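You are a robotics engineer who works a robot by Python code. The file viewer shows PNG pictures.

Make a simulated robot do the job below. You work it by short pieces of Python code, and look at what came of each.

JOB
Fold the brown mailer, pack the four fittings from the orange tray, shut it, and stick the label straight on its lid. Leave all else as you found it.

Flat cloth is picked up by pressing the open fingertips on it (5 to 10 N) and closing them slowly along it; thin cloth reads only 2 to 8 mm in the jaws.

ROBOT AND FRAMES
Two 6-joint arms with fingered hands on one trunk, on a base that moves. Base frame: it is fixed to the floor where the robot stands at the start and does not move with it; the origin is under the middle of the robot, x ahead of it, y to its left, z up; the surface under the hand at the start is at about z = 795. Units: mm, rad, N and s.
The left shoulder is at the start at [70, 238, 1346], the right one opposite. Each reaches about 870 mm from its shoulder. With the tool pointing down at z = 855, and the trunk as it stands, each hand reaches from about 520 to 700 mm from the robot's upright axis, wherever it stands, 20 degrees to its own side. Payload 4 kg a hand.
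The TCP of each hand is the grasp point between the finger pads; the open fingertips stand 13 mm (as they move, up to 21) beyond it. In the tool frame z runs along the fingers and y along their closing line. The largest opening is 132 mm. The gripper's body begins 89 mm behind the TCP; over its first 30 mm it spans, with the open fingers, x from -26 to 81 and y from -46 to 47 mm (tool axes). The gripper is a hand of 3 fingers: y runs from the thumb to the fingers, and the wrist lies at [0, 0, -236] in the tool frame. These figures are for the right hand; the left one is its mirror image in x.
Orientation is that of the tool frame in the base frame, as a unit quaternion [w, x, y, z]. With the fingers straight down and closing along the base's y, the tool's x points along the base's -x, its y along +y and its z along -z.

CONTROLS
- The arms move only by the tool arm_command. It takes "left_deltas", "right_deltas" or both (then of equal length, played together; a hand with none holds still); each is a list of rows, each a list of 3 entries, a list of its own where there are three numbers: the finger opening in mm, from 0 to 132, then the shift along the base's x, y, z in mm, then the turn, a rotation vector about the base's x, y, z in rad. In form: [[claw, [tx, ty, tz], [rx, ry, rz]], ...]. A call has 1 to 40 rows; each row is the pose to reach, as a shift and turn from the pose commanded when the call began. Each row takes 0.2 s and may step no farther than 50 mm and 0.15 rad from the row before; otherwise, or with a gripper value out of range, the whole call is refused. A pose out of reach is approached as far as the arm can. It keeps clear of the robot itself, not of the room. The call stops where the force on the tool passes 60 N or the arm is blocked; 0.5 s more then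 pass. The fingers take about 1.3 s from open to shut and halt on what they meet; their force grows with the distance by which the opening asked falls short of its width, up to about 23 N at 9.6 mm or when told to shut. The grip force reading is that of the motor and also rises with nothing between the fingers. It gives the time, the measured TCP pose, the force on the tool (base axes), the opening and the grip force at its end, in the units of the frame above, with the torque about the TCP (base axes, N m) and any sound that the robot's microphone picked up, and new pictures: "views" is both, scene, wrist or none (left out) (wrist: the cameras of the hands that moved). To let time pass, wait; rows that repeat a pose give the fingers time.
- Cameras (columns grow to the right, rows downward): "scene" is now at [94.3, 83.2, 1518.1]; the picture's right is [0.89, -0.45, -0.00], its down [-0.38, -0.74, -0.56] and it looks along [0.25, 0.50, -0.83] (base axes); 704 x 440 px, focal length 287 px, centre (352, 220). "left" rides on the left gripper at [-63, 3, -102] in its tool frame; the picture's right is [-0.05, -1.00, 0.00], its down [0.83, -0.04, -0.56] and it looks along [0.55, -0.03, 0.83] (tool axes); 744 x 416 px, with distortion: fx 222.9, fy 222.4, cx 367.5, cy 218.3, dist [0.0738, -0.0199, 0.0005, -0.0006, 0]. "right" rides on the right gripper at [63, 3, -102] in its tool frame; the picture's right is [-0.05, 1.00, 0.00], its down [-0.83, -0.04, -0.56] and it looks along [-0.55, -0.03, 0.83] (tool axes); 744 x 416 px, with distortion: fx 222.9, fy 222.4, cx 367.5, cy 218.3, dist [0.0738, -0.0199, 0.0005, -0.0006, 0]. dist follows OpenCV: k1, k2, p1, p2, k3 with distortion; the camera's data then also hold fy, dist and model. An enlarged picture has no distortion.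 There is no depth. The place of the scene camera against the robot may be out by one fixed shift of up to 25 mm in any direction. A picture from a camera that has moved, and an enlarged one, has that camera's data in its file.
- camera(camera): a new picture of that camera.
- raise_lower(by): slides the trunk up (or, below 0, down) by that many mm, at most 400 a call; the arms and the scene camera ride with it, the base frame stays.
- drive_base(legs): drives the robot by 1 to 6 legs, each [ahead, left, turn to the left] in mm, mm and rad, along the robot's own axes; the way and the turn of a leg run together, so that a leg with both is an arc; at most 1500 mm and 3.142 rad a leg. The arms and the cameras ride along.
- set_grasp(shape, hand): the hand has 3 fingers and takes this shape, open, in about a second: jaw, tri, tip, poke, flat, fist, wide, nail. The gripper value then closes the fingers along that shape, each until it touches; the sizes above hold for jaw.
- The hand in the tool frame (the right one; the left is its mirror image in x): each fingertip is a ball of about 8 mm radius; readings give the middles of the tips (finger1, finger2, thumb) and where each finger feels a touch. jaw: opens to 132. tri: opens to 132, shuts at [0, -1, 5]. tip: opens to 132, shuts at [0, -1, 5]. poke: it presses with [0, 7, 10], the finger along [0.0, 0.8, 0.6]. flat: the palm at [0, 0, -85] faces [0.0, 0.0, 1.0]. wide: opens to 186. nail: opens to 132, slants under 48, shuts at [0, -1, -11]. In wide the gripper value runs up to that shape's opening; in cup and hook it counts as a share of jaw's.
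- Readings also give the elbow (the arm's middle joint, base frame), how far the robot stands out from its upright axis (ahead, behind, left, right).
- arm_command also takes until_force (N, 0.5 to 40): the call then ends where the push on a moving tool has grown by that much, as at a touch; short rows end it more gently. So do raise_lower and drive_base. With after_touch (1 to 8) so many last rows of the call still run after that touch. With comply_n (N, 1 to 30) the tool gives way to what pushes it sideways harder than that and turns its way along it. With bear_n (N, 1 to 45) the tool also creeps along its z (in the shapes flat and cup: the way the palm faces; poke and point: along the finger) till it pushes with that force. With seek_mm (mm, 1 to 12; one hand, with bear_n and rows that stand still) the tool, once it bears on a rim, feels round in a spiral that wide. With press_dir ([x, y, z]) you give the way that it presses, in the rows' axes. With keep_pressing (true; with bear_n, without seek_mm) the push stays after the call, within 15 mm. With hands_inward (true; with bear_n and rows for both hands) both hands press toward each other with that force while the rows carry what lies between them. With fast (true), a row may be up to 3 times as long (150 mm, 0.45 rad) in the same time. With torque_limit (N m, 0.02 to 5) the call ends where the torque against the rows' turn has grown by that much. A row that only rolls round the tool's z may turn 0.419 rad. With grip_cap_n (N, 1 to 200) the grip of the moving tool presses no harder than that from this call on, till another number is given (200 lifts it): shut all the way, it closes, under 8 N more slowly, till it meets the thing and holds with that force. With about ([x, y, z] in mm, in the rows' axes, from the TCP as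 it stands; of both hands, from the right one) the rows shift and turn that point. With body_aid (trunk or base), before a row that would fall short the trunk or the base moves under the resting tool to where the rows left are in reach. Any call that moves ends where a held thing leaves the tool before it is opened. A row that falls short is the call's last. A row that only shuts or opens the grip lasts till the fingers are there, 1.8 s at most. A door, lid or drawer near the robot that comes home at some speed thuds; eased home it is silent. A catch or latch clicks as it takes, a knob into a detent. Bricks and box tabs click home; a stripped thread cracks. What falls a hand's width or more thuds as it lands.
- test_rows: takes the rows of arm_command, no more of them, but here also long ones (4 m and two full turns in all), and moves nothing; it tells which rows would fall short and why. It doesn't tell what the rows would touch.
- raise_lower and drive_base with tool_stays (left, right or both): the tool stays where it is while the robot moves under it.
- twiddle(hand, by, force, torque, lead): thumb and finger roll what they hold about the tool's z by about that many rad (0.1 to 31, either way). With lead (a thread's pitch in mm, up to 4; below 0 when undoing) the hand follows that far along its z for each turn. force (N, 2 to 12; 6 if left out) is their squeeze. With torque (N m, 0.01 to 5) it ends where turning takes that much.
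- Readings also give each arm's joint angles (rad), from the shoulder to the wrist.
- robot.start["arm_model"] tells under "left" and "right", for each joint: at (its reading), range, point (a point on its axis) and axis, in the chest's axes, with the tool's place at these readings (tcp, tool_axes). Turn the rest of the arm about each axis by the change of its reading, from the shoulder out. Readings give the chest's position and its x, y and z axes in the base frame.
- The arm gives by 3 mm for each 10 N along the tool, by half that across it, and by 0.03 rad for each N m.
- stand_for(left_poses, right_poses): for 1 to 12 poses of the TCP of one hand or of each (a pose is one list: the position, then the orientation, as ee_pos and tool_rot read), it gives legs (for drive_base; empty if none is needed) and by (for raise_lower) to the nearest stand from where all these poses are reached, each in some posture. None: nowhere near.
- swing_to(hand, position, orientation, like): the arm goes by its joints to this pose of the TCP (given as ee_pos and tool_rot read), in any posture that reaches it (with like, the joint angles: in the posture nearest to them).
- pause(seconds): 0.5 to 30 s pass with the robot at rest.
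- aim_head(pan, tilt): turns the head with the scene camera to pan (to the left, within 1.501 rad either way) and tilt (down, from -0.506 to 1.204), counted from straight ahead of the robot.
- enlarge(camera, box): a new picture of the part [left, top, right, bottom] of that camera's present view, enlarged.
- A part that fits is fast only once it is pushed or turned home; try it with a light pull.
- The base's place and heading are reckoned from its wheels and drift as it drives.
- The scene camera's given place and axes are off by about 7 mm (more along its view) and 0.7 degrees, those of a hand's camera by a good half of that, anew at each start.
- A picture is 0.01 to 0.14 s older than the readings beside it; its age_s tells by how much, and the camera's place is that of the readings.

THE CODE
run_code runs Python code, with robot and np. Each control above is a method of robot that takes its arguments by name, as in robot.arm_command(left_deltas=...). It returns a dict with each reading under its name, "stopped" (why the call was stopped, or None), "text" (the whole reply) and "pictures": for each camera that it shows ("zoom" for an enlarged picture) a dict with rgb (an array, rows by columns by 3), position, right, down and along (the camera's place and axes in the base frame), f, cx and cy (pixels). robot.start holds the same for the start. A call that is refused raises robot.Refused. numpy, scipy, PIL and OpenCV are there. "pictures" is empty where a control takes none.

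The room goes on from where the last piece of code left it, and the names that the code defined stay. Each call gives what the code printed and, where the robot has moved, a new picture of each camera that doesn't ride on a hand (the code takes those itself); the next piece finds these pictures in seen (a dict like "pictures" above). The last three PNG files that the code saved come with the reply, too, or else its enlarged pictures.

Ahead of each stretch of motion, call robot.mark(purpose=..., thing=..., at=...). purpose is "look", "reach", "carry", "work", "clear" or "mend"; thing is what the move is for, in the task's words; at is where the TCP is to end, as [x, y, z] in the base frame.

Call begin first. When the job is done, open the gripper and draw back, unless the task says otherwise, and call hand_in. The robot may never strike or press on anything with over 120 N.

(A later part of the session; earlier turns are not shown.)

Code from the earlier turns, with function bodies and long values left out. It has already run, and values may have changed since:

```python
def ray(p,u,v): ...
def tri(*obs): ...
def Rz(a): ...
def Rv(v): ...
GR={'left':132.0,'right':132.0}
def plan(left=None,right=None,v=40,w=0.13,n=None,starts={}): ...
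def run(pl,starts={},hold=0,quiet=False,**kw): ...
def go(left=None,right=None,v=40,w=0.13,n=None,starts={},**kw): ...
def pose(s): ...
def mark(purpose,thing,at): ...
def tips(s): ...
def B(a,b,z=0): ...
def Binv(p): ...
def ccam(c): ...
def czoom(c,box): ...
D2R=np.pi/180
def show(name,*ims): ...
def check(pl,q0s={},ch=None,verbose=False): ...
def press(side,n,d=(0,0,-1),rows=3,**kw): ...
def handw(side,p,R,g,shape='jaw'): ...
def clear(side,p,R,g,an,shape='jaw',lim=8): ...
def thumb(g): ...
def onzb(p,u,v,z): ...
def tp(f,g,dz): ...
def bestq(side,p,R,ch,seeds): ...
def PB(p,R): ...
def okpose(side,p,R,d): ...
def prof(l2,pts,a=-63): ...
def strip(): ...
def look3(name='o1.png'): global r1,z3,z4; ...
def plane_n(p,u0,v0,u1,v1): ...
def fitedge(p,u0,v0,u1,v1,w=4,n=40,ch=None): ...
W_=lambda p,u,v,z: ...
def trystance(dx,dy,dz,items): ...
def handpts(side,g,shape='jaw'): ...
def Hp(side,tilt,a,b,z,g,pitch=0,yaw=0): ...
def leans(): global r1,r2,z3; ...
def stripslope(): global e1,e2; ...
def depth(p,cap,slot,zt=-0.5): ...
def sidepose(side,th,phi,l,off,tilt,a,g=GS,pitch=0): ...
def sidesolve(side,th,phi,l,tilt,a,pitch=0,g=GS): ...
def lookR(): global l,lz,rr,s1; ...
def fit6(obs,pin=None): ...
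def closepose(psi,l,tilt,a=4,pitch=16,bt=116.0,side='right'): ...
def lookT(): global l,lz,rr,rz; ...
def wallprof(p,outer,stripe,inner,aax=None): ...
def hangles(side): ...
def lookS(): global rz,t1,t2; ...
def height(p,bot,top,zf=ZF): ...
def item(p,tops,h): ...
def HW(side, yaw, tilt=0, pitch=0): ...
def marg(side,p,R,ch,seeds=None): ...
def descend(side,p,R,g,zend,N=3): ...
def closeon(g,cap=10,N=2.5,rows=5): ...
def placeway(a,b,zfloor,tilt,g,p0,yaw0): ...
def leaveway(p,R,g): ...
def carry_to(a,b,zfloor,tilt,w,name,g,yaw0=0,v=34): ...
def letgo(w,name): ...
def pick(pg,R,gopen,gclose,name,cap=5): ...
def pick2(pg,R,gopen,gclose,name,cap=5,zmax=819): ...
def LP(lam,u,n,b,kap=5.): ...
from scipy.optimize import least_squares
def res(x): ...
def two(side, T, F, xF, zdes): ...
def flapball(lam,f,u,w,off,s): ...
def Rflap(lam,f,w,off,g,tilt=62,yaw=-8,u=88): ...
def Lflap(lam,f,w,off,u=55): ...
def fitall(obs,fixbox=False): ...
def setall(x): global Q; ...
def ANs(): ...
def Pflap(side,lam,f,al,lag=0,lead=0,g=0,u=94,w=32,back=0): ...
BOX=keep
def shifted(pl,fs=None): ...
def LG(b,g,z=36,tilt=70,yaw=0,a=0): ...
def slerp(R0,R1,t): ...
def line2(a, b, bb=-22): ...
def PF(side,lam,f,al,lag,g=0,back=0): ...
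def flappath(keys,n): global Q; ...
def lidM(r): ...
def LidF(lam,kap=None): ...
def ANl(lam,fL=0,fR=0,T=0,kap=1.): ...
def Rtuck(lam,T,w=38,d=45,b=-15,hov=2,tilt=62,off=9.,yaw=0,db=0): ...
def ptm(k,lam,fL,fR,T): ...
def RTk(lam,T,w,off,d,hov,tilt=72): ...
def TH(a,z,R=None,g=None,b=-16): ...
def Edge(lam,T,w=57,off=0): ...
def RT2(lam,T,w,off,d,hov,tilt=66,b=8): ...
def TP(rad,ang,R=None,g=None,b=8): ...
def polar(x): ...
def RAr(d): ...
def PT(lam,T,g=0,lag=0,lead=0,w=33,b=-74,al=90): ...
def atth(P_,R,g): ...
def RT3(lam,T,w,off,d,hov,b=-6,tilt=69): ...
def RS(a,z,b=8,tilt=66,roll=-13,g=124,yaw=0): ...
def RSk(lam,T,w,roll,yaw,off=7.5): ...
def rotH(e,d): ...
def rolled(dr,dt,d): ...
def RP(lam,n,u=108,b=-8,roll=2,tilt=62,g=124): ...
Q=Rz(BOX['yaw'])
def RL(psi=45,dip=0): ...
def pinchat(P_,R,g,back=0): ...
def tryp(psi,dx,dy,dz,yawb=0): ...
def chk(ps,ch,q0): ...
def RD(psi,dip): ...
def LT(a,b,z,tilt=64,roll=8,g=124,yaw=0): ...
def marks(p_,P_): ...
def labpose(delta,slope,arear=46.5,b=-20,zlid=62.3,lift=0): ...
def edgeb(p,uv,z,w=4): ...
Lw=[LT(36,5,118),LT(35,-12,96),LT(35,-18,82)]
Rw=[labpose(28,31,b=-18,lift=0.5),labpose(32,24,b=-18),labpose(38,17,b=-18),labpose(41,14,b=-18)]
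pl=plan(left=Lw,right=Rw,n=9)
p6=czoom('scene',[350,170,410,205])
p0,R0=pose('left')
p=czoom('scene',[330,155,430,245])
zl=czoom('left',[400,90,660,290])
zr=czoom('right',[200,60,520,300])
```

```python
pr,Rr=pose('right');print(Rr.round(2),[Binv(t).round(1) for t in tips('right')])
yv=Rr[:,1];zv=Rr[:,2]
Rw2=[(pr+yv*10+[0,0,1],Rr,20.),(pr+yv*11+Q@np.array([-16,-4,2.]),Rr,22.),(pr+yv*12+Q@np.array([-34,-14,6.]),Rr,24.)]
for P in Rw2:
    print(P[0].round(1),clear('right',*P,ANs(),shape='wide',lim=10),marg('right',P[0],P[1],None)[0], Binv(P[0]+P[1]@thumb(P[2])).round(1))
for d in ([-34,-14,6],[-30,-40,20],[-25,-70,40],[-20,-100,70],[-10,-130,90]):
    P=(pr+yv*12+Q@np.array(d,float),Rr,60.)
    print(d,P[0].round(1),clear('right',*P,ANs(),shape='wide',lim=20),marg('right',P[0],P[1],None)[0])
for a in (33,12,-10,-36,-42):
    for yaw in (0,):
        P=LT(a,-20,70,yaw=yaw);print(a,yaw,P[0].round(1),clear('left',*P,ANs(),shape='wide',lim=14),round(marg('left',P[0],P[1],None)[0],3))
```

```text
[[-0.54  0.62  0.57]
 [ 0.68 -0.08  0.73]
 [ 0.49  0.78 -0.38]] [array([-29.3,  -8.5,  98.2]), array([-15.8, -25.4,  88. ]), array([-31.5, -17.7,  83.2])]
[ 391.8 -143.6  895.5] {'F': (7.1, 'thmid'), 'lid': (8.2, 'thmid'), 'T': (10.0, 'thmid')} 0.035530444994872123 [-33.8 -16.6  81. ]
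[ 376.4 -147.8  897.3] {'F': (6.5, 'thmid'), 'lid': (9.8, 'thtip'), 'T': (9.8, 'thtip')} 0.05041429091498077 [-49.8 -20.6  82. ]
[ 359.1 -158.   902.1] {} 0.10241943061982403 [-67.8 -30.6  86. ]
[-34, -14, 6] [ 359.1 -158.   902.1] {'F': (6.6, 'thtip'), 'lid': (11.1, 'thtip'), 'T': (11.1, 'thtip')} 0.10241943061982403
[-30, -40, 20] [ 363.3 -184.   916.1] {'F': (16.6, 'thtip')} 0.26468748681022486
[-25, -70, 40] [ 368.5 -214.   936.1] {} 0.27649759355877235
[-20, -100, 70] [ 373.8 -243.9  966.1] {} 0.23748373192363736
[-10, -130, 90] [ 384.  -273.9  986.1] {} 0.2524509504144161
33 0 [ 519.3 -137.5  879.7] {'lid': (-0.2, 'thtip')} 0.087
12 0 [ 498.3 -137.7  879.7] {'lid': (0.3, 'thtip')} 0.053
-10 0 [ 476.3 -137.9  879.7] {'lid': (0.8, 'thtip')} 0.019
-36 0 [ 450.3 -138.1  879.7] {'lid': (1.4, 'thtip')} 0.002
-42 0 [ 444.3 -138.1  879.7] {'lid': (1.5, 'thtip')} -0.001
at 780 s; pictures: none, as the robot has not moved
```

```python
mark('work','label',pose('left')[0])
r=press('left',5,rows=3,keep_pressing=True)
Rw2[0]=(pr+yv*9+[0,0,1],Rr,20.)
mark('clear','label',Rw2[-1][0])
pl={'right':[(pr+yv*3,Rr,7.),(pr+yv*6+[0,0,.5],Rr,14.),(pr+yv*9+Q@np.array([-2,0,1.]),Rr,20.),(pr+yv*10+Q@np.array([-9,-2,1.5]),Rr,22.),(pr+yv*11+Q@np.array([-17,-4,2.]),Rr,23.),(pr+yv*12+Q@np.array([-26,-9,4.]),Rr,24.),(pr+yv*12+Q@np.array([-34,-18,8.]),Rr,26.),(pr+yv*12+Q@np.array([-36,-36,18.]),Rr,30.)]}
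mark('clear','label',pl['right'][-1][0])
assert check(pl)
r=run(pl)
p=czoom('scene',[330,155,430,245]);zl=czoom('left',[400,90,660,290])
show('o1.png',p['rgb']);show('o2.png',zl['rgb'],ccam('right')['rgb'])
```

```text
t 780.5 stopped: None
  left [ 521.9 -136.2  880.4] F [-0.5 -0.5  5.2] M [-0.05  0.38  0.03] w 123.1 gf 0.1
  right [ 385.4 -142.9  886.8] F [ 0.6  0.2 -0.7] M [ 0.02 -0.01  0.01] w 0.0 gf 10.1
  > left_mean force: [0.05, -0.01, 2.96]
  > left_touch: [-, -, [5.1, -77.8, 11.9]]
  > right_mean force: [1.04, -0.01, -0.68]
  > right_touch: [[10.7, 0.8, 4.0], [-12.5, 2.2, 3.4], [-0.2, 1.0, 4.5]]
right 8 rows; err 0.0 margins [0.76 0.28 0.3  1.86 0.88 2.44] body 0.034 jump 0.11 q_end [-0.39  0.08  0.    2.21  1.01 -1.06 -0.43]
t 782.6 stopped: None
  left [ 520.8 -136.1  879.4] F [-2.1 -0.1  4.1] M [-0.02  0.45 -0.08] w 123.9 gf 0.1
  right [ 358.6 -179.5  913.6] F [ 0.2 -1.2 -0.6] M [-0.03  0.03  0.01] w 34.7 gf 0.0
  > left_touch: [-, -, [5.1, -79.0, 11.8]]
  > right_touch: [-, -, [2.9, -18.9, 3.2]]
at 783 s; pictures: scene, o1.png, o2.png
```

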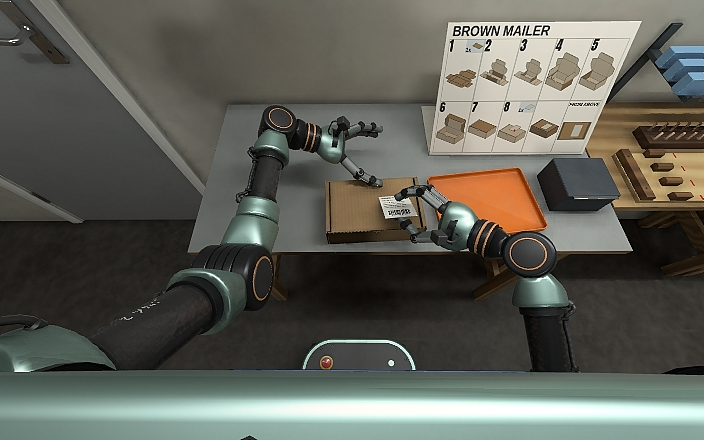

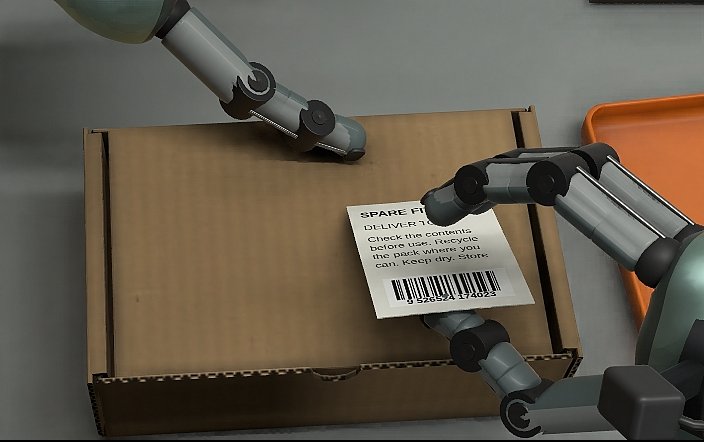

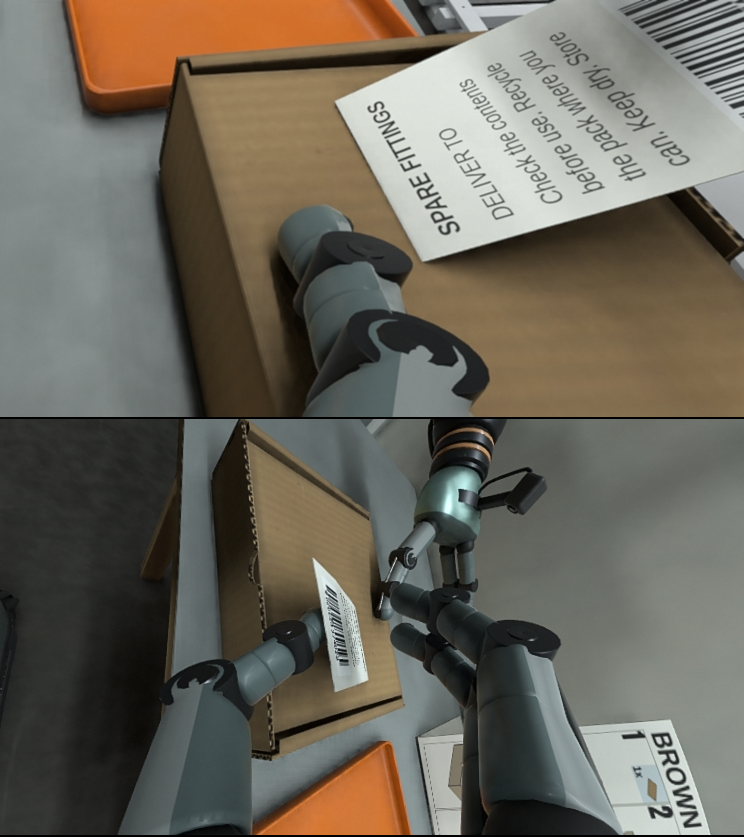

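```python
p6=czoom('scene',[365,185,430,230])
zr=czoom('right',[250,110,440,290])
zl=czoom('left',[480,60,744,260])
show('o1.png',p6['rgb']);show('o2.png',zr['rgb'],zl['rgb'])
print(r['text'])
```

```text
time_s: 782.6
left_ee_pos: [545.4, 387.0, 879.4]
left_tool_rot: [0.447, 0.557, 0.636, -0.293]
left_contact_force: [-2.0, -0.5, 4.1]
left_still pressing with: 5
left_moment: [-0.11, 0.44, -0.08]
left_grip_width: 123.9
left_grasp_force: 0.1
left_shape: wide
left_fingertips: [[-11.6, 69.9, 4.9], [12.0, 70.0, 4.8], [-0.2, -72.3, 5.1]]
left_touch: [-, -, [5.1, -79.0, 11.8]]
left_joint angles: [0.515, -0.12, 0.0, 1.096, 1.014, -1.478, -0.049]
left_elbow: [172.2, 548.7, 997.4]
right_ee_pos: [395.8, 310.8, 913.6]
right_tool_rot: [-0.03, 0.407, 0.724, 0.556]
right_contact_force: [0.4, -1.1, -0.6]
right_moment: [-0.03, 0.02, 0.01]
right_grip_width: 34.7
right_grasp_force: 0.0
right_shape: wide
right_fingertips: [[11.8, 23.3, 5.6], [-12.4, 22.8, 4.5], [0.5, -28.0, 3.4]]
right_touch: [-, -, [2.9, -18.9, 3.2]]
right_joint angles: [-0.394, 0.094, 0.0, 2.22, 1.018, -1.051, -0.428]
right_elbow: [-6.7, 35.7, 956.1]
right joints allow a turn about the tool's z of: [3.316, -2.443]
trunk travel left (down, up): [-706.0, 234.0]
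robot x, y, heading: [-36.6, 301.3, 0.201]
stands out: [666.0, 261.0, 298.0, 319.0]
chest position: [-33.7, 303.1, 1260.3]
chest axes: [[0.9793, 0.2023, -0.0011], [-0.2023, 0.9793, 0.0005], [0.0012, -0.0002, 1.0]]
head pan, tilt: [0.0, 1.098]
at 783 s; pictures: o1.png, o2.png
```

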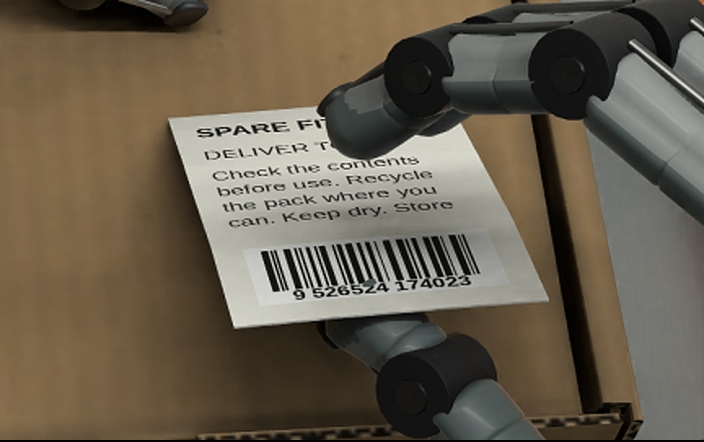

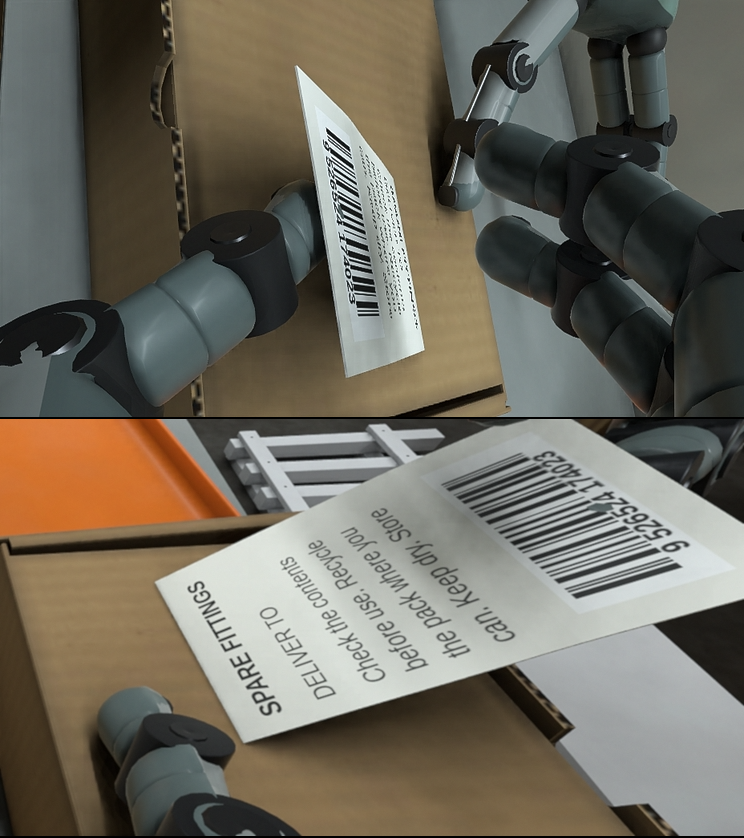

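```python
pr,Rr=pose('right')
FLn,e1=tri((p6,233,328),(zr,296,66));FRn,e2=tri((p6,549,301),(zr,346,377))
BLn,e3=tri((p6,168,118),(zl,246,742-419));BLn2,e5=tri((p6,168,118),(zr,395,178));BRn,e4=tri((zr,424,351),(zl,155,581-419))
for n,P,e in(('FL',FLn,e1),('FR',FRn,e2),('BL',BLn,e3),('BL2',BLn2,e5),('BR',BRn,e4)): print(n,Binv(P).round(1),e,'tool',(Rr.T@(P-pr)).round(1))
print([Binv(t).round(1) for t in tips('right')])
print(edgeb(p,(110,127,235,122),62.5),edgeb(p,(380,116,510,109),62.5))
print(edgeb(p,(110,378,300,370),59.5,w=3))
for uv in((85,129),(534,107),(90,377),(583,352)): print(onzb(p,*uv,62).round(1))
```

```text
FL [-79.1 -20.  105.1] [0.9, 0.9] tool [ 31.3 -24.4  18.4]
FR [-68.8 -88.3  98.9] [0.2, 0.2] tool [-24.1 -17.  -22.6]
BL [ -0.6 -15.3  63.1] [1.5, 1.5] tool [-28.   -9.   83.2]
BL2 [  1.3 -14.2  58.6] [0.1, 0.1] tool [-30.5 -11.4  86.7]
BR [  3.9 -83.4  61. ] [1.1, 1.1] tool [-78.2  -2.   37.4]
[array([-46.6, -46.7, 137.5]), array([-34.7, -64.1, 125.5]), array([-73.6, -51.7,  92.7])]
(array([43.3, 97.7, 62.5]), array([46.7, 37.5, 62.5]), np.float64(3.18), np.float64(0.19), array([110. , 128.1, 235. , 121.7])) (array([ 50.3, -32.7,  62.5]), array([ 53.8, -95.9,  62.5]), np.float64(3.1), np.float64(0.18), array([379.9, 114.7, 510. , 108.2]))
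(array([-87.7,  94.1,  59.5]), array([-83.2,  10.2,  59.5]), np.float64(3.07), np.float64(0.22), array([110. , 378.5, 299.9, 368.2]))
[ 43.2 109.8  62. ]
[  54.7 -107.8   62. ]
[-88.  102.7  62. ]
[ -77.1 -115.2   62. ]
at 783 s; pictures: none, as the robot has not moved
```

```python
oldB=dict(c=BOX['c'].copy(),yaw=BOX['yaw'])
# box from its rear edge and corners (shift against the earlier picture)
c_new=B(48.55-66.6*np.cos(3.1*D2R)-0.2,(109.8-107.8+102.7-115.2)/4+0.0,0)
pp=czoom('scene',[330,155,430,245])
print('old corners',[onzb(pp,*uv,62).round(1) for uv in((89,89),(538,87),(80,331))])
BOX['c']=c_new;BOX['yaw']=oldB['yaw']+3.1*D2R;Q=Rz(BOX['yaw'])
print(BOX)
for uv in((85,129),(534,107),(90,377),(583,352)): print(onzb(pp,*uv,62).round(1))
from scipy.spatial.transform import Rotation as Rot
LW,LL=66.4,93.
def chain(x,seg=LL/4):
    R=Rot.from_rotvec(x[3:6]).as_matrix();P=[x[:3]];ang=0
    for i in range(4):
        if i: ang+=x[5+i]
        P.append(P[-1]+R@np.array([np.cos(ang),0,-np.sin(ang)])*seg)
    P=np.array(P);w=R[:,1]*LW/2
    return P+w,P-w,R
obs=[(p6,233,328,'L',0),(p6,549,301,'R',0),(p6,168,118,'L',4),(zr,296,66,'L',0),(zr,346,377,'R',0),(zr,424,351,'R',4),(zl,246,742-419,'L',4),(zl,155,581-419,'R',4)]
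def res(x):
    L,R_,_=chain(x);r=[]
    for p_,u,v,s,i in obs:
        o,d=ray(p_,u,v);e=(L if s=='L' else R_)[i]-o;r+=list(e-d*(e@d))
    return np.r_[r,(x[6]-x[7])*10,(x[7]-x[8])*10,x[8]*10]
x0=np.r_[(FLn+FRn)/2,0,.5,0,0,0,0];s=least_squares(res,x0);L_,R_,Rl=chain(s.x)
print(s.x,np.linalg.norm(s.fun[:-3].reshape(-1,3),axis=1).round(1));print(Binv(L_).round(1));print(Binv(R_).round(1))
print('axes in box',(Q.T@Rl).round(3));print('axes in tool',(Rr.T@Rl).round(3),Rr.T@(s.x[:3]-pr))
show('o1.png',marks(p6,np.r_[L_,R_]));show('o2.png',marks(zr,np.r_[L_,R_]),marks(zl,np.r_[L_,R_]))
```

```text
old corners [array([ 66.9, 108.4,  62. ]), array([  66.7, -111.3,   62. ]), array([-65.3, 107.7,  62. ])]
{'c': array([ 398.03, -124.92,  798.  ]), 'yaw': 0.061421909239890805}
[ 67.5 108.6  62. ]
[  67.1 -109.2   62. ]
[-64.  108.7  62. ]
[ -64.9 -109.5   62. ]
[ 338.39 -176.76  906.     -0.03    0.52    0.07    0.      0.      0.  ] [1.3 2.4 1.9 1.5 1.5 1.6 2.1 1.3]
[[-63.1 -14.9 107.6]
 [-43.  -14.7  96. ]
 [-22.9 -14.6  84.3]
 [ -2.8 -14.5  72.7]
 [ 17.3 -14.3  61.1]]
[[-62.3 -81.3 108.4]
 [-42.2 -81.1  96.7]
 [-22.  -81.   85.1]
 [ -1.9 -80.9  73.4]
 [ 18.2 -80.7  61.8]]
axes in box [[ 0.86 -0.01  0.5 ]
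 [ 0.01  1.    0.02]
 [-0.5  -0.01  0.86]]
axes in tool [[-0.67  0.71  0.19]
 [ 0.14 -0.14  0.98]
 [ 0.73  0.69 -0.01]] [  8.91 -18.65  -6.69]
at 783 s; pictures: o1.png, o2.png
```

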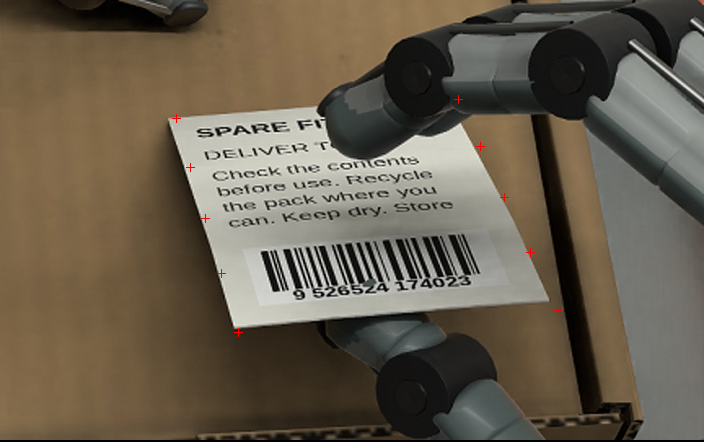

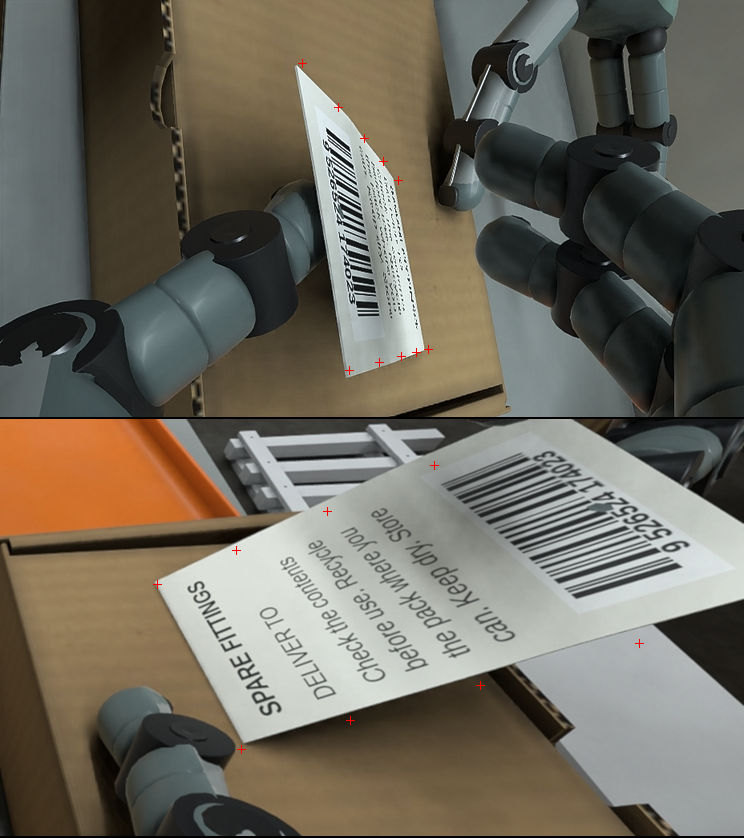

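```python
AL=Rr.T@Rl;OL=Rr.T@(s.x[:3]-pr);HL=OL+AL[:,0]*28
def lidz(a): return 62.5+(a-66.5)*3/131
def lab2(delta,slope,afar=47.5,b=-20,lift=0,g=30.,yaw=0,roll=0):
    tt=np.array([np.cos(delta*D2R),0,-np.sin(delta*D2R)]);Bm=np.c_[tt,[0,1,0],np.cross(tt,[0,1,0])]
    R=Q@Rz(yaw*D2R)@Rv([roll*D2R,0,0])@Bm@AL.T
    return (B(afar-65*np.cos(slope*D2R),b,lidz(afar)+lift+65*np.sin(slope*D2R))-R@HL,R,g)
def gapw(a,b_):
    Xa,ra=handw('left',*a,'wide');Xb,rb=handw('right',*b_,'wide')
    return round(float((np.linalg.norm(Xa[:,None]-Xb[None],axis=2)-ra[:,None]-rb[None]).min()),1)
print(GR)
for dl,sl,li in((30,38,5),(32,30,0),(38,22,0),(46,13,0),(55,7,0),(65,1,0),(75,0,0)):
    P=lab2(dl,sl,lift=li);m,q=marg('right',P[0],P[1],None)
    print(dl,sl,P[0].round(1),clear('right',P[0],P[1],36,ANs(),shape='wide',lim=12),round(m,3),q.round(2),Binv(P[0]+P[1]@[0.5,-28,3.4]).round(1))
P65=lab2(65,1)
for roll in(8,0,-8):
  for yaw in(-15,0,15):
    out=[]
    for a in(36,14,-6):
        P=LT(a,-4,lidz(a)+9.4,roll=roll,yaw=yaw);out.append((round(marg('left',P[0],P[1],None)[0],3),gapw(P,P65),clear('left',*P,ANs(),shape='wide',lim=1)))
    print(roll,yaw,out)
```

```text
{'left': 124.0, 'right': 30.0}
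30 38 [ 391.5 -149.7  926.7] {} 0.047 [-0.28 -0.11  0.    2.16  0.86 -1.17 -0.44] [-23.3 -17.8 105.8]
32 30 [ 387.2 -149.9  914.3] {} 0.05 [-0.28 -0.11  0.    2.15  0.85 -1.18 -0.43] [-28.4 -17.8  94. ]
38 22 [ 385.5 -150.   906.4] {} 0.048 [-0.25 -0.11  0.    2.14  0.8  -1.26 -0.32] [-32.3 -17.8  87.9]
46 13 [ 385.5 -150.   896.6] {} 0.046 [-0.19 -0.11  0.    2.11  0.74 -1.37 -0.19] [-35.  -17.8  80.9]
55 7 [ 387.7 -149.9  889.4] {'lid': (8.3, 'thtip')} 0.046 [-0.11 -0.11  0.    2.07  0.7  -1.5  -0.04] [-35.3 -17.8  77.1]
65 1 [ 390.9 -149.7  881.4] {'lid': (4.1, 'thtip')} 0.049 [-0.01 -0.11  0.    1.99  0.68 -1.63  0.1 ] [-34.2 -17.8  73.4]
75 0 [ 394.2 -149.5  878.4] {'lid': (2.0, 'f2tip')} 0.053 [ 0.09 -0.11  0.    1.9   0.67 -1.76  0.23] [-32.2 -17.8  75. ]
8 -15 [(np.float64(0.134), 19.6, {'lid': (1.0, 'thtip')}), (np.float64(0.094), 11.1, {'lid': (1.0, 'thtip')}), (np.float64(0.06), 11.9, {'lid': (0.9, 'thtip')})]
8 0 [(np.float64(0.084), 19.1, {'lid': (1.0, 'thtip')}), (np.float64(0.055), 11.2, {'lid': (0.9, 'thtip')}), (np.float64(0.044), 12.1, {'lid': (0.9, 'thtip')})]
8 15 [(np.float64(0.053), 17.4, {'lid': (1.0, 'thtip')}), (np.float64(0.039), 11.1, {'lid': (0.9, 'thtip')}), (np.float64(0.026), 12.2, {'lid': (0.9, 'thtip')})]
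0 -15 [(np.float64(0.163), 19.7, {'lid': (0.8, 'thtip')}), (np.float64(0.118), 11.1, {'lid': (0.8, 'thtip')}), (np.float64(0.081), 11.9, {'lid': (0.8, 'thtip')})]
0 0 [(np.float64(0.109), 19.3, {'lid': (0.8, 'thtip')}), (np.float64(0.075), 11.2, {'lid': (0.8, 'thtip')}), (np.float64(0.054), 12.1, {'lid': (0.8, 'thtip')})]
0 15 [(np.float64(0.073), 17.8, {'lid': (0.8, 'thtip')}), (np.float64(0.062), 11.2, {'lid': (0.8, 'thtip')}), (np.float64(0.051), 12.2, {'lid': (0.8, 'thtip')})]
-8 -15 [(np.float64(0.141), 19.8, {'lid': (0.7, 'thtip')}), (np.float64(0.146), 11.2, {'lid': (0.7, 'thtip')}), (np.float64(0.105), 11.9, {'lid': (0.7, 'thtip')})]
-8 0 [(np.float64(0.134), 19.6, {'lid': (0.7, 'thtip')}), (np.float64(0.099), 11.3, {'lid': (0.7, 'thtip')}), (np.float64(0.068), 12.1, {'lid': (0.7, 'thtip')})]
-8 15 [(np.float64(0.09), 18.3, {'lid': (0.7, 'thtip')}), (np.float64(0.08), 11.3, {'lid': (0.7, 'thtip')}), (np.float64(0.071), 12.2, {'lid': (0.7, 'thtip')})]
at 783 s; pictures: none, as the robot has not moved
```

```python
def LT2(a,b,z): return LT(a,b,z,roll=-6,yaw=-10)
pl0,Rl0=pose('left');pr,Rr=pose('right')
Lh=LT2(44,6,102)
Lp=plan(left=[(pl0+[0,0,12],Rl0,124),Lh],n=6)['left']
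A=lab2(30,38,lift=6,afar=48)
Rp=plan(right=[(pr+[0,0,15],Rr,30.),(pr*.6+A[0]*.4+[0,0,12],slerp(Rr,A[1],.4) if 'slerp' in globals() else Rr,30.),A],n=7)['right']
Rp+=[lab2(31,34,lift=1),lab2(33,29),lab2(36,24),lab2(40,19)]
Lp+=[LT2(43,4,99),LT2(42,2,96),LT2(41,0,93),LT2(40,-2,90),LT2(39,-3,87)]
pl={'left':Lp,'right':Rp};print(check(pl))
for a,b_ in zip(Lp,Rp): print(Binv(a[0]+a[1]@thumb(124)).round(1),Binv(b_[0]+b_[1]@HL).round(1),gapw(a,b_),clear('left',*a,ANs(),shape='wide',lim=10))
```

```text
left 11 rows; err 0.0 margins [1.69 0.29 0.78 1.81 0.35 2.95] body 0.1 jump 0.06 q_end [ 0.69 -0.1   0.    0.81  1.04 -1.62  0.01]
right 11 rows; err 0.0 margins [0.77 0.29 0.26 1.87 0.72 2.56] body 0.046 jump 0.07 q_end [-0.24 -0.11  0.    2.13  0.78 -1.28 -0.29]
True
[ 51.1 -17.4  83.4] [-38.5 -47.9 102.6] 82.0 {}
[ 49.3 -12.7  87.1] [-36.8 -46.6 109.3] 82.7 {}
[47.7 -8.  90.8] [-30.1 -41.2 110.6] 75.5 {}
[46.3 -3.3 94.5] [-23.4 -35.9 111.5] 68.4 {}
[45.1  1.4 98.3] [-16.6 -30.6 110.3] 60.6 {}
[ 44.   6. 102.] [ -9.9 -25.3 109.2] 53.2 {}
[43.  4. 99.] [ -3.2 -20.  108.1] 46.1 {}
[42.  2. 96.] [ -6.4 -20.   99.4] 41.9 {}
[41. -0. 93.] [ -9.4 -20.   93.6] 39.1 {}
[40. -2. 90.] [-11.9 -20.   88.5] 36.1 {}
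[39. -3. 87.] [-14.  -20.   83.2] 32.9 {}
at 783 s; pictures: none, as the robot has not moved
```

```python
mark('mend','label',Rp[-1][0])
r=run(pl)
p=czoom('scene',[330,155,430,245]);p6=czoom('scene',[348,176,412,220]);zl=czoom('left',[400,90,680,290]);zr=czoom('right',[230,90,460,300])
show('o1.png',p['rgb'],p6['rgb']);show('o2.png',zl['rgb'],zr['rgb'])
```

```text
t 785.7 stopped: None
  left [ 508.2 -129.2  878.3] F [-0.2  0.8 -0.4] M [ 0.01 -0.    0.04] w 123.6 gf 0.0
  right [ 384.1 -150.6  905.1] F [ 0.3 -0.2  0.1] M [-0.    0.03  0.01] w 30.0 gf 0.0
  > right_touch: [-, -, [1.2, -15.8, 2.9]]
at 786 s; pictures: scene, o1.png, o2.png
```

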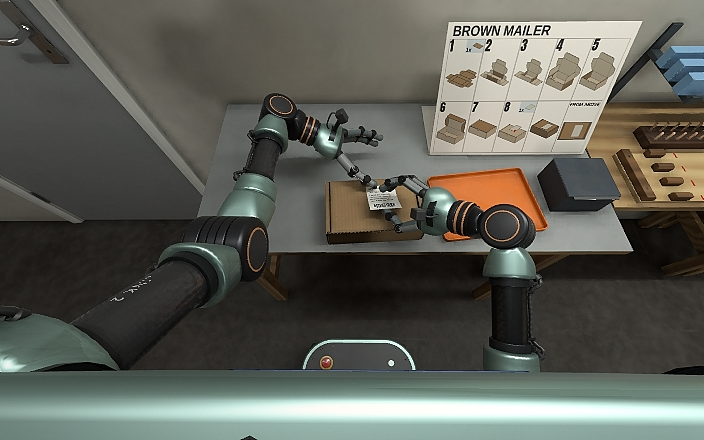

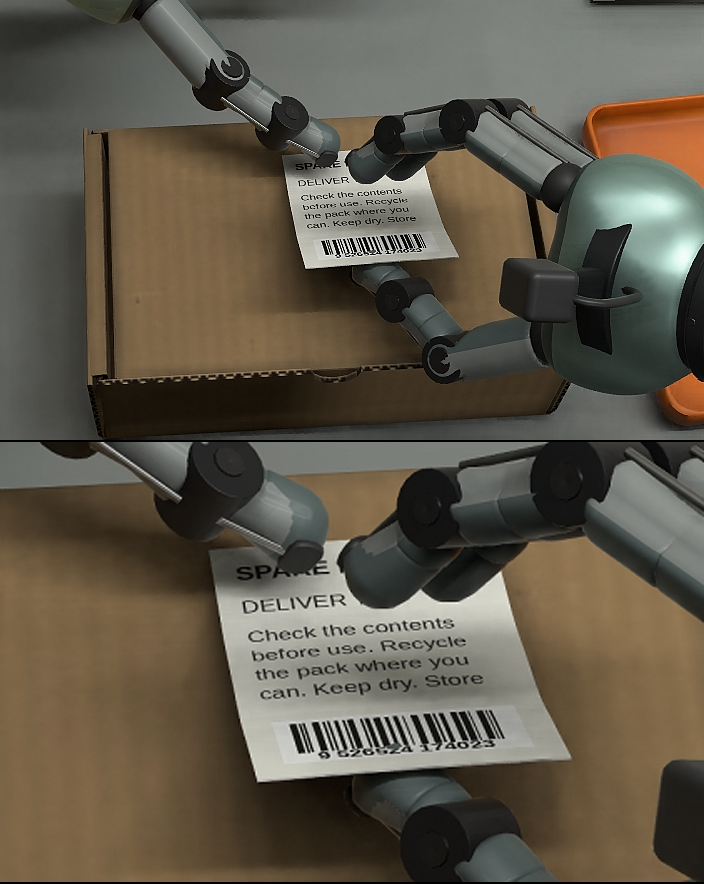

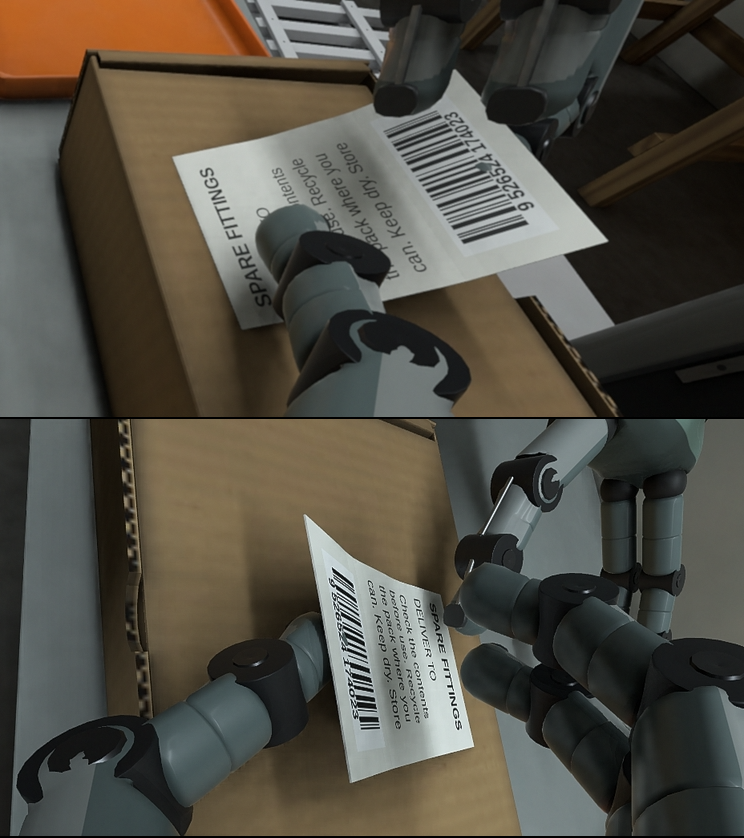

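```python
print('rear',edgeb(p,(110,127,215,122.5),62.5),edgeb(p6,(5,48,150,41),62.5))
print('front',edgeb(p,(110,378,300,370),59.5,w=3))
print('scene BL',onzb(p6,208,549-442,62.5))
print('left cam',onzb(zl,240,329,62.5),onzb(zl,173,156,62.5),'box rear',edgeb(zl,(95,80,195,400),62.5,w=5))
print(edgeb(zl,(176,163,237,322),62.5))
print('right cam',onzb(zr,441,594-419,62.5),onzb(zr,473,747-419,62.5))
obs=[(p6,257,782-442,'L',0),(p6,571,760-442,'R',0),(p6,208,549-442,'L',4),(zr,305,514-419,'L',0),(zr,351,783-419,'R',0),(zr,473,747-419,'R',4),(zl,240,329,'L',4),(zl,173,156,'R',4),(zl,607,241,'L',0),(zl,454,69,'R',0)]
def chain(x,segs=(28,21.7,21.7,21.6)):
    R=Rot.from_rotvec(x[3:6]).as_matrix();P=[x[:3]];ang=0
    for i in range(4):
        if i: ang+=x[5+i]
        P.append(P[-1]+R@np.array([np.cos(ang),0,-np.sin(ang)])*segs[i])
    P=np.array(P);w=R[:,1]*LW/2
    return P+w,P-w,R
def res(x):
    L,R_,_=chain(x);r=[]
    for p_,u,v,s_,i in obs:
        o,d=ray(p_,u,v);e=(L if s_=='L' else R_)[i]-o;r+=list(e-d*(e@d))
    return np.r_[r,x[7]*20,x[8]*20,0]
pr,Rr=pose('right')
s2=least_squares(res,np.r_[pr+Rr@OL,0,.7,0.06,-.3,0,0]);L_,R_,Rl2=chain(s2.x)
print(s2.x,np.linalg.norm(s2.fun[:-3].reshape(-1,3),axis=1).round(1));print(Binv(L_).round(1));print(Binv(R_).round(1));print((Q.T@Rl2).round(3),np.degrees(np.arctan2(-(Q.T@Rl2)[0,1],1)))
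print((Rr.T@Rl2).round(3),Rr.T@(s2.x[:3]-pr),[Binv(t).round(1) for t in tips('right')])
print(edgeb(p6,(262,339.5,566,318.5),Binv(s2.x[:3])[2]))
```

```text
rear (array([67. , 96.4, 62.5]), array([67. , 45.9, 62.5]), np.float64(-0.02), np.float64(0.17), array([110.1, 128.8, 215. , 123.5])) (array([66.8, 61.7, 62.5]), array([66.8, 27.5, 62.5]), np.float64(-0.01), np.float64(0.19), array([  4.9,  46.6, 149.9,  39.3]))
front (array([-64.1, 100. ,  59.5]), array([-64.1,  16.1,  59.5]), np.float64(-0.06), np.float64(0.18), array([110.1, 380. , 300. , 369.8]))
scene BL [47.07 15.38 62.5 ]
left cam [47.78 10.46 62.5 ] [ 48.65 -56.27  62.5 ] box rear (array([ 68.6, -96. ,  62.5]), array([68.3, 29. , 62.5]), np.float64(-179.87), np.float64(0.05), array([ 97.5,  79.2, 195.4, 399.9]))
(array([ 49.1, -52.7,  62.5]), array([47.4,  8.1, 62.5]), np.float64(-178.38), np.float64(0.02), array([174.5, 163.6, 238.3, 321.5]))
right cam [46.08 14.35 62.5 ] [ 46.77 -52.83  62.5 ]
[ 363.86 -148.95  898.64   -0.02    0.65    0.08   -0.32    0.     -0.  ] [2.1 2.7 2.6 2.  1.1 1.5 2.3 2.1 3.  3.2]
[[-36.2  11.3 100.7]
 [-13.9  11.7  83.7]
 [  6.7  12.1  76.7]
 [ 27.2  12.4  69.6]
 [ 47.6  12.8  62.6]]
[[-35.  -55.1 100.6]
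 [-12.7 -54.7  83.6]
 [  7.8 -54.3  76.6]
 [ 28.3 -53.9  69.5]
 [ 48.7 -53.6  62.5]]
[[ 0.8  -0.02  0.6 ]
 [ 0.01  1.    0.01]
 [-0.6   0.    0.8 ]] 0.9830118912470754
[[-0.65  0.72  0.23]
 [ 0.18 -0.15  0.97]
 [ 0.74  0.67 -0.03]] [  6.12 -19.5   -6.19] [array([  0.3, -15.7, 126.7]), array([  8.6, -33.8, 112.9]), array([-31.5, -18. ,  88.3])]
(array([-35.8,  12.4, 100.6]), array([-34.4, -51.3, 100.6]), np.float64(1.32), np.float64(0.4), array([261.9, 338.6, 565.8, 316.3]))
at 786 s; pictures: none, as the robot has not moved
```

```python
Rp=[lab2(44,15,yaw=-1,b=-19.5),lab2(49,11,yaw=-1,b=-19.5),lab2(55,7,yaw=-1,b=-19.5),lab2(60,4,yaw=-1,b=-19.5),lab2(65,1,yaw=-1,b=-19.5)]
Lp=[LT2(38.5,-4,85),LT2(38,-5,83),LT2(37.5,-6,81),LT2(37,-7,79),LT2(37,-8,76.5)]
pl={'left':Lp,'right':Rp};assert check(pl)
print([gapw(a,b_) for a,b_ in zip(Lp,Rp)])
mark('work','label',Rp[-1][0])
r=run(pl,until_force=4)
p=czoom('scene',[330,155,430,245]);p6=czoom('scene',[348,176,412,220]);zl=czoom('left',[400,90,680,290]);zr=czoom('right',[230,90,500,300])
show('o1.png',p['rgb'],p6['rgb']);show('o2.png',zl['rgb'],zr['rgb'])
```

```text
left 5 rows; err 0.0 margins [1.83 0.3  0.76 1.82 0.38 2.98] body 0.153 jump 0.04 q_end [ 0.68 -0.1   0.    0.8   1.03 -1.61 -0.01]
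right 5 rows; err 0.0 margins [0.93 0.27 0.37 2.13 0.38 2.78] body 0.028 jump 0.09 q_end [-0.03 -0.12  0.    2.01  0.66 -1.63  0.1 ]
[29.8, 26.2, 22.3, 19.5, 15.9]
t 788.0 stopped: None
  left [ 505.4 -135.2  868.3] F [ 0.1 -0.2 -0.3] M [ 0.01  0.03 -0.01] w 123.6 gf 0.1
  right [ 391.4 -147.9  880.6] F [ 0.4 -0.8  0.6] M [-0.04 -0.02  0.  ] w 28.1 gf 0.1
  > right_touch: [-, -, [3.0, -15.7, 2.5]]
at 788 s; pictures: scene, o1.png, o2.png
```

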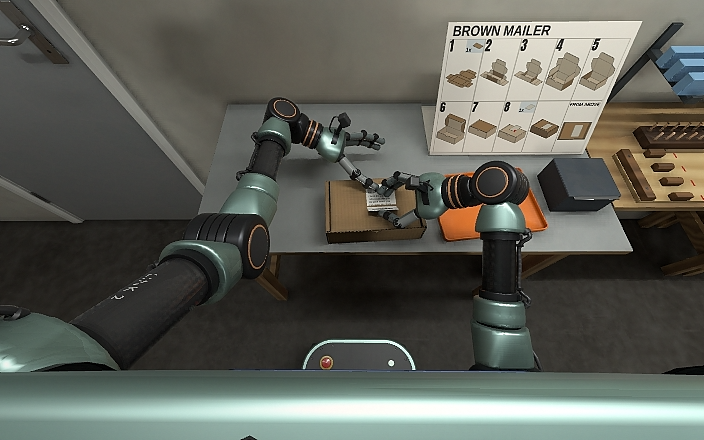

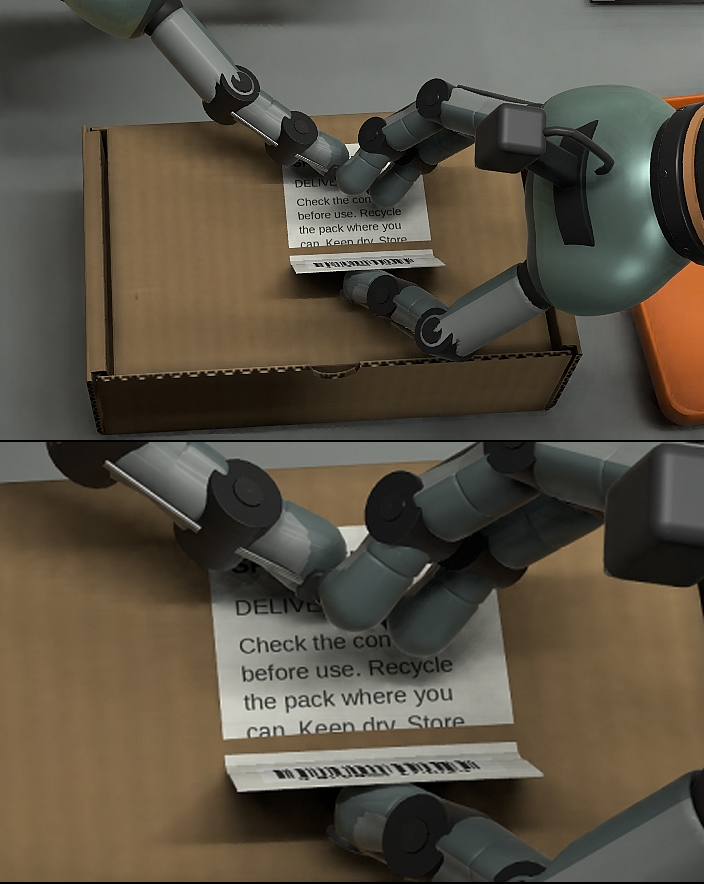

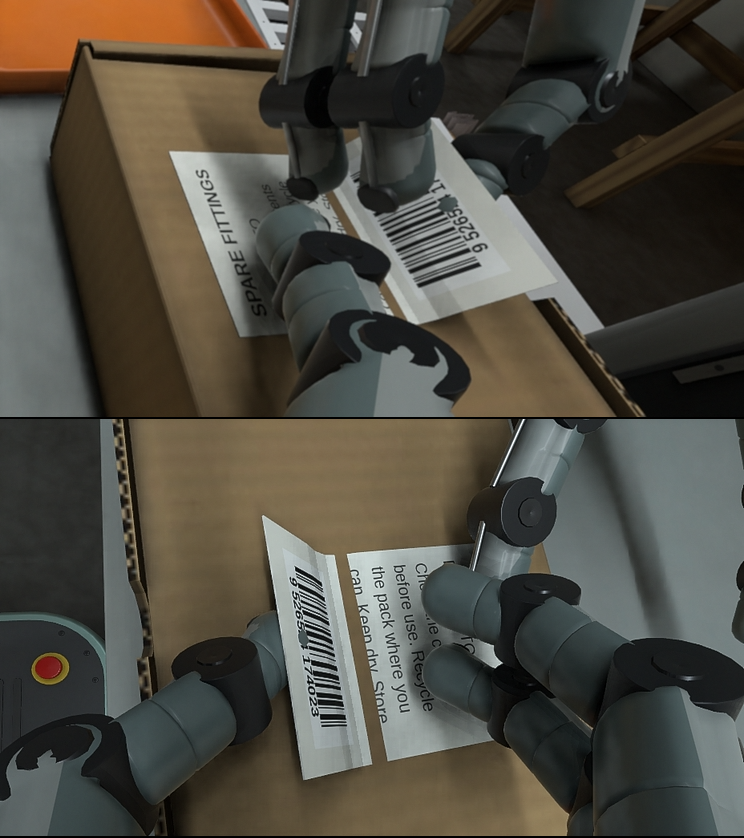

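```python
def refitbox(p,rear,front,left):
    global Q
    e1=edgeb(p,rear,62.5);e2=edgeb(p,front,59.5,w=3)
    ang=(e2[2]*2+e1[2])/3
    f=e2[0]+(e2[1]-e2[0])*(0-e2[0][1])/(e2[1][1]-e2[0][1])
    c1=onzb(p,*left,62)
    print('rear',e1,'\nfront',e2,'\nang',ang,'front at b=0',f,'corner',c1)
    return ang,f,c1
ang,f,c1=refitbox(p,(110,125,195,121),(110,376,300,366),(87,374))
def edgea(p,uv,z,w=3):
    e,res=fitedge(p,*uv,w=w);A=onzb(p,e[0],e[1],z);Bq=onzb(p,e[2],e[3],z);d=A-Bq
    return A.round(1),Bq.round(1),round(np.degrees(np.arctan2(d[1],d[0])),2),round(res,2)
print('lab left',edgea(p6,(209,585-442,222,732-442),61.5),'\nlab right',edgea(p6,(499,600-442,513,716-442),61.5))
print('box left gap',edgea(p,(103,150,107,360),62,w=2))
print('left cam far edge',edgeb(zl,(171,158,238,330),62.3),'box rear',edgeb(zl,(90,70,192,400),62.5,w=5))
print([Binv(t).round(1) for t in tips('right')],[Binv(t).round(1) for t in tips('left')])
```

```text
rear (array([68.8, 96.4, 62.5]), array([68.9, 55.4, 62.5]), np.float64(0.12), np.float64(0.17), array([110. , 125.8, 195. , 121.4])) 
front (array([-62.2,  99.9,  59.5]), array([-62.1,  15.9,  59.5]), np.float64(0.08), np.float64(0.23), array([110. , 376.3, 300. , 365.7])) 
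ang 0.09333333333333334 front at b=0 [-62.08   0.    59.5 ] corner [-61.63 109.83  62.  ]
lab left (array([37.9, 15.7, 61.5]), array([-1.4, 16.1, 61.5]), np.float64(-0.53), np.float64(0.18)) 
lab right (array([ 29.7, -50.2,  61.5]), array([ -1.2, -49.7,  61.5]), np.float64(-0.76), np.float64(0.17))
box left gap (array([ 55.5, 100.7,  62. ]), array([-55.3, 101.5,  62. ]), np.float64(-0.43), np.float64(0.08))
left cam far edge (array([ 51.3, -51.2,  62.3]), array([51.5, 10.2, 62.3]), np.float64(179.82), np.float64(0.02), array([171.1, 158. , 237.1, 330.3])) box rear (array([ 70. , -93.9,  62.5]), array([69.7, 26.7, 62.5]), np.float64(-179.87), np.float64(0.06), array([ 90.6,  69.8, 195.8, 398.8]))
[array([ 14.6, -13.8,  93.7]), array([ 16.1, -31.8,  77.5]), array([-28.8, -15.8,  72.6])] [array([174.2, -38.5,  71.3]), array([174. , -27.9,  50.3]), array([35.8, -8.1, 76.1])]
at 788 s; pictures: none, as the robot has not moved
```

```python
BOX['c']=B(2.0,1.0,0);BOX['yaw']+=0.09*D2R;Q=Rz(BOX['yaw'])
P=LT2(37,-9,64)
mark('work','label',LT2(37,-9,69)[0])
r=go(left=[P],n=3,until_force=11)
print([Binv(t).round(1) for t in tips('left')],[Binv(t).round(1) for t in tips('right')])
p=czoom('scene',[330,155,430,245]);zl=czoom('left',[400,90,680,290]);zr=czoom('right',[230,90,500,300])
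show('o1.png',p['rgb']);show('o2.png',zl['rgb'],zr['rgb'])
```

```text
left 3 rows; err 0.0 margins [1.83 0.3  0.68 1.82 0.41 2.95] body 0.156 jump 0.05 q_end [ 0.7  -0.1   0.    0.71  1.04 -1.57 -0.06]
t 789.3 stopped: None
  left [ 509.1 -135.6  859.7] F [-0.6 -2.3  7. ] M [0.01 0.58 0.06] w 123.9 gf 0.0
  right [ 391.1 -147.8  880.3] F [-0.8 -0.3 -0.1] M [ 0.01 -0.01  0.05] w 30.3 gf 0.0
  > left_touch: [-, -, [5.9, -73.8, 8.0]]
  > right_touch: [-, -, [3.4, -15.8, 2.6]]
[array([175.8, -40.5,  61.9]), array([175.3, -29.9,  40.8]), array([ 36.7, -10. ,  68.8])] [array([ 12.3, -14.7,  93.4]), array([ 13.8, -32.6,  77.2]), array([-31.9, -16.6,  72.4])]
at 789 s; pictures: scene, o1.png, o2.png
```

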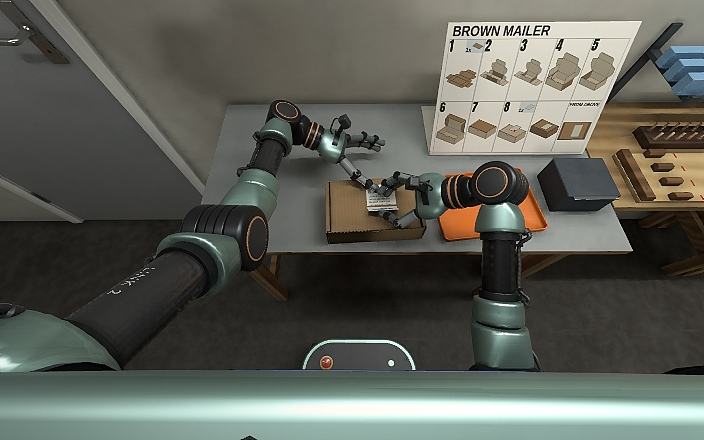

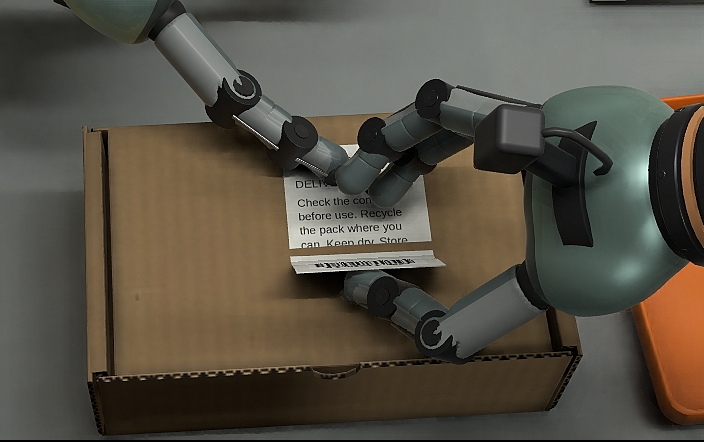

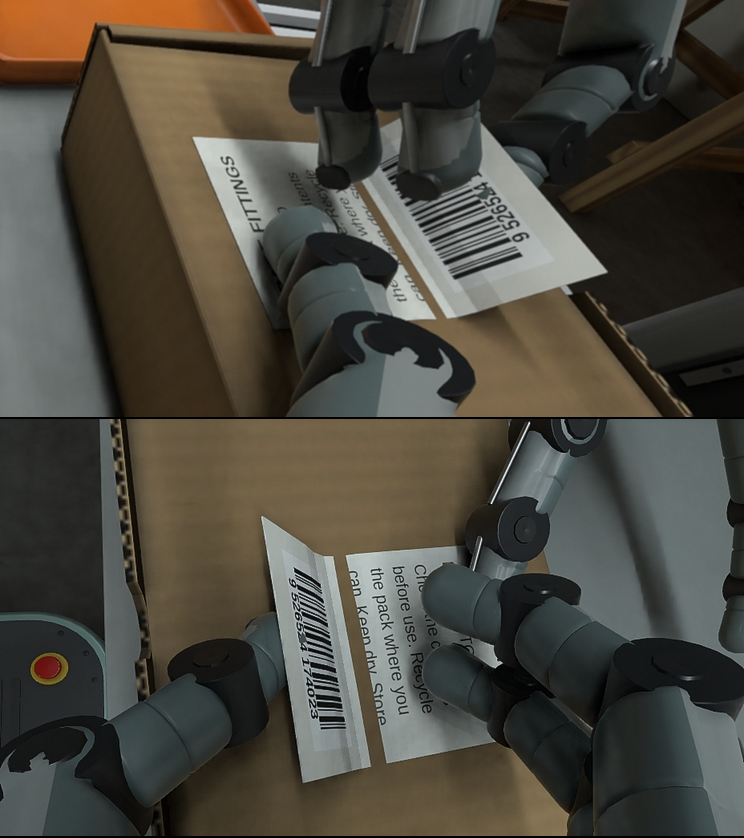

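```python
Lp=[LT2(37,-9,60.5),LT2(37,-9,60.5),LT2(37,-9,69),LT2(33,-5,75),LT2(19,3,75),LT2(15,4,69),LT2(15,4,60),LT2(15,4,60),LT2(15,4,69),LT2(11,3,74.5),LT2(-2,-3,74.5),LT2(-5,-5,68.5),LT2(-5,-5,60)]
pr,Rr=pose('right')
print([gapw(a,(pr,Rr,30.)) for a in Lp],[clear('left',*a,ANs(),shape='wide',lim=6) for a in Lp[-3:]])
pl={'left':Lp};assert check(pl)
mark('work','label',Lp[-1][0])
r=run(pl,hold=1)
print([Binv(t).round(1) for t in tips('left')],[Binv(t).round(1) for t in tips('right')])
p=czoom('scene',[330,155,430,245]);zl=czoom('left',[400,90,680,290]);zr=czoom('right',[230,90,500,300])
show('o1.png',p['rgb']);show('o2.png',zl['rgb'],zr['rgb'])
```

```text
[21.5, 21.5, 18.4, 15.1, 11.6, 15.9, 23.5, 23.5, 15.9, 10.7, 10.4, 13.4, 15.8] [{'lid': (4.9, 'thtip')}, {'lid': (-1.1, 'thtip')}, {'lid': (-8.8, 'thtip')}]
left 13 rows; err 0.0 margins [1.65 0.29 0.64 1.82 0.34 2.93] body 0.09 jump 0.12 q_end [ 0.5  -0.11  0.    1.02  1.02 -1.64  0.04]
t 792.6 stopped: None
  left [ 467.6 -132.3  858.4] F [ 4.  -0.2 18.8] M [0.06 1.37 0.  ] w 123.8 gf 0.1
  right [ 391.2 -147.7  880.4] F [-0.  -0.2 -0.2] M [-0.01  0.   -0.01] w 30.3 gf 0.2
  > left_touch: [-, -, [4.7, -75.3, 8.9]]
[array([134.7, -34. ,  60.1]), array([134. , -23.4,  39. ]), array([-3.8, -4.1, 67.3])] [array([ 12.4, -14.6,  93.5]), array([ 13.9, -32.6,  77.3]), array([-31.8, -16.5,  72.5])]
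at 793 s; pictures: scene, o1.png, o2.png
```

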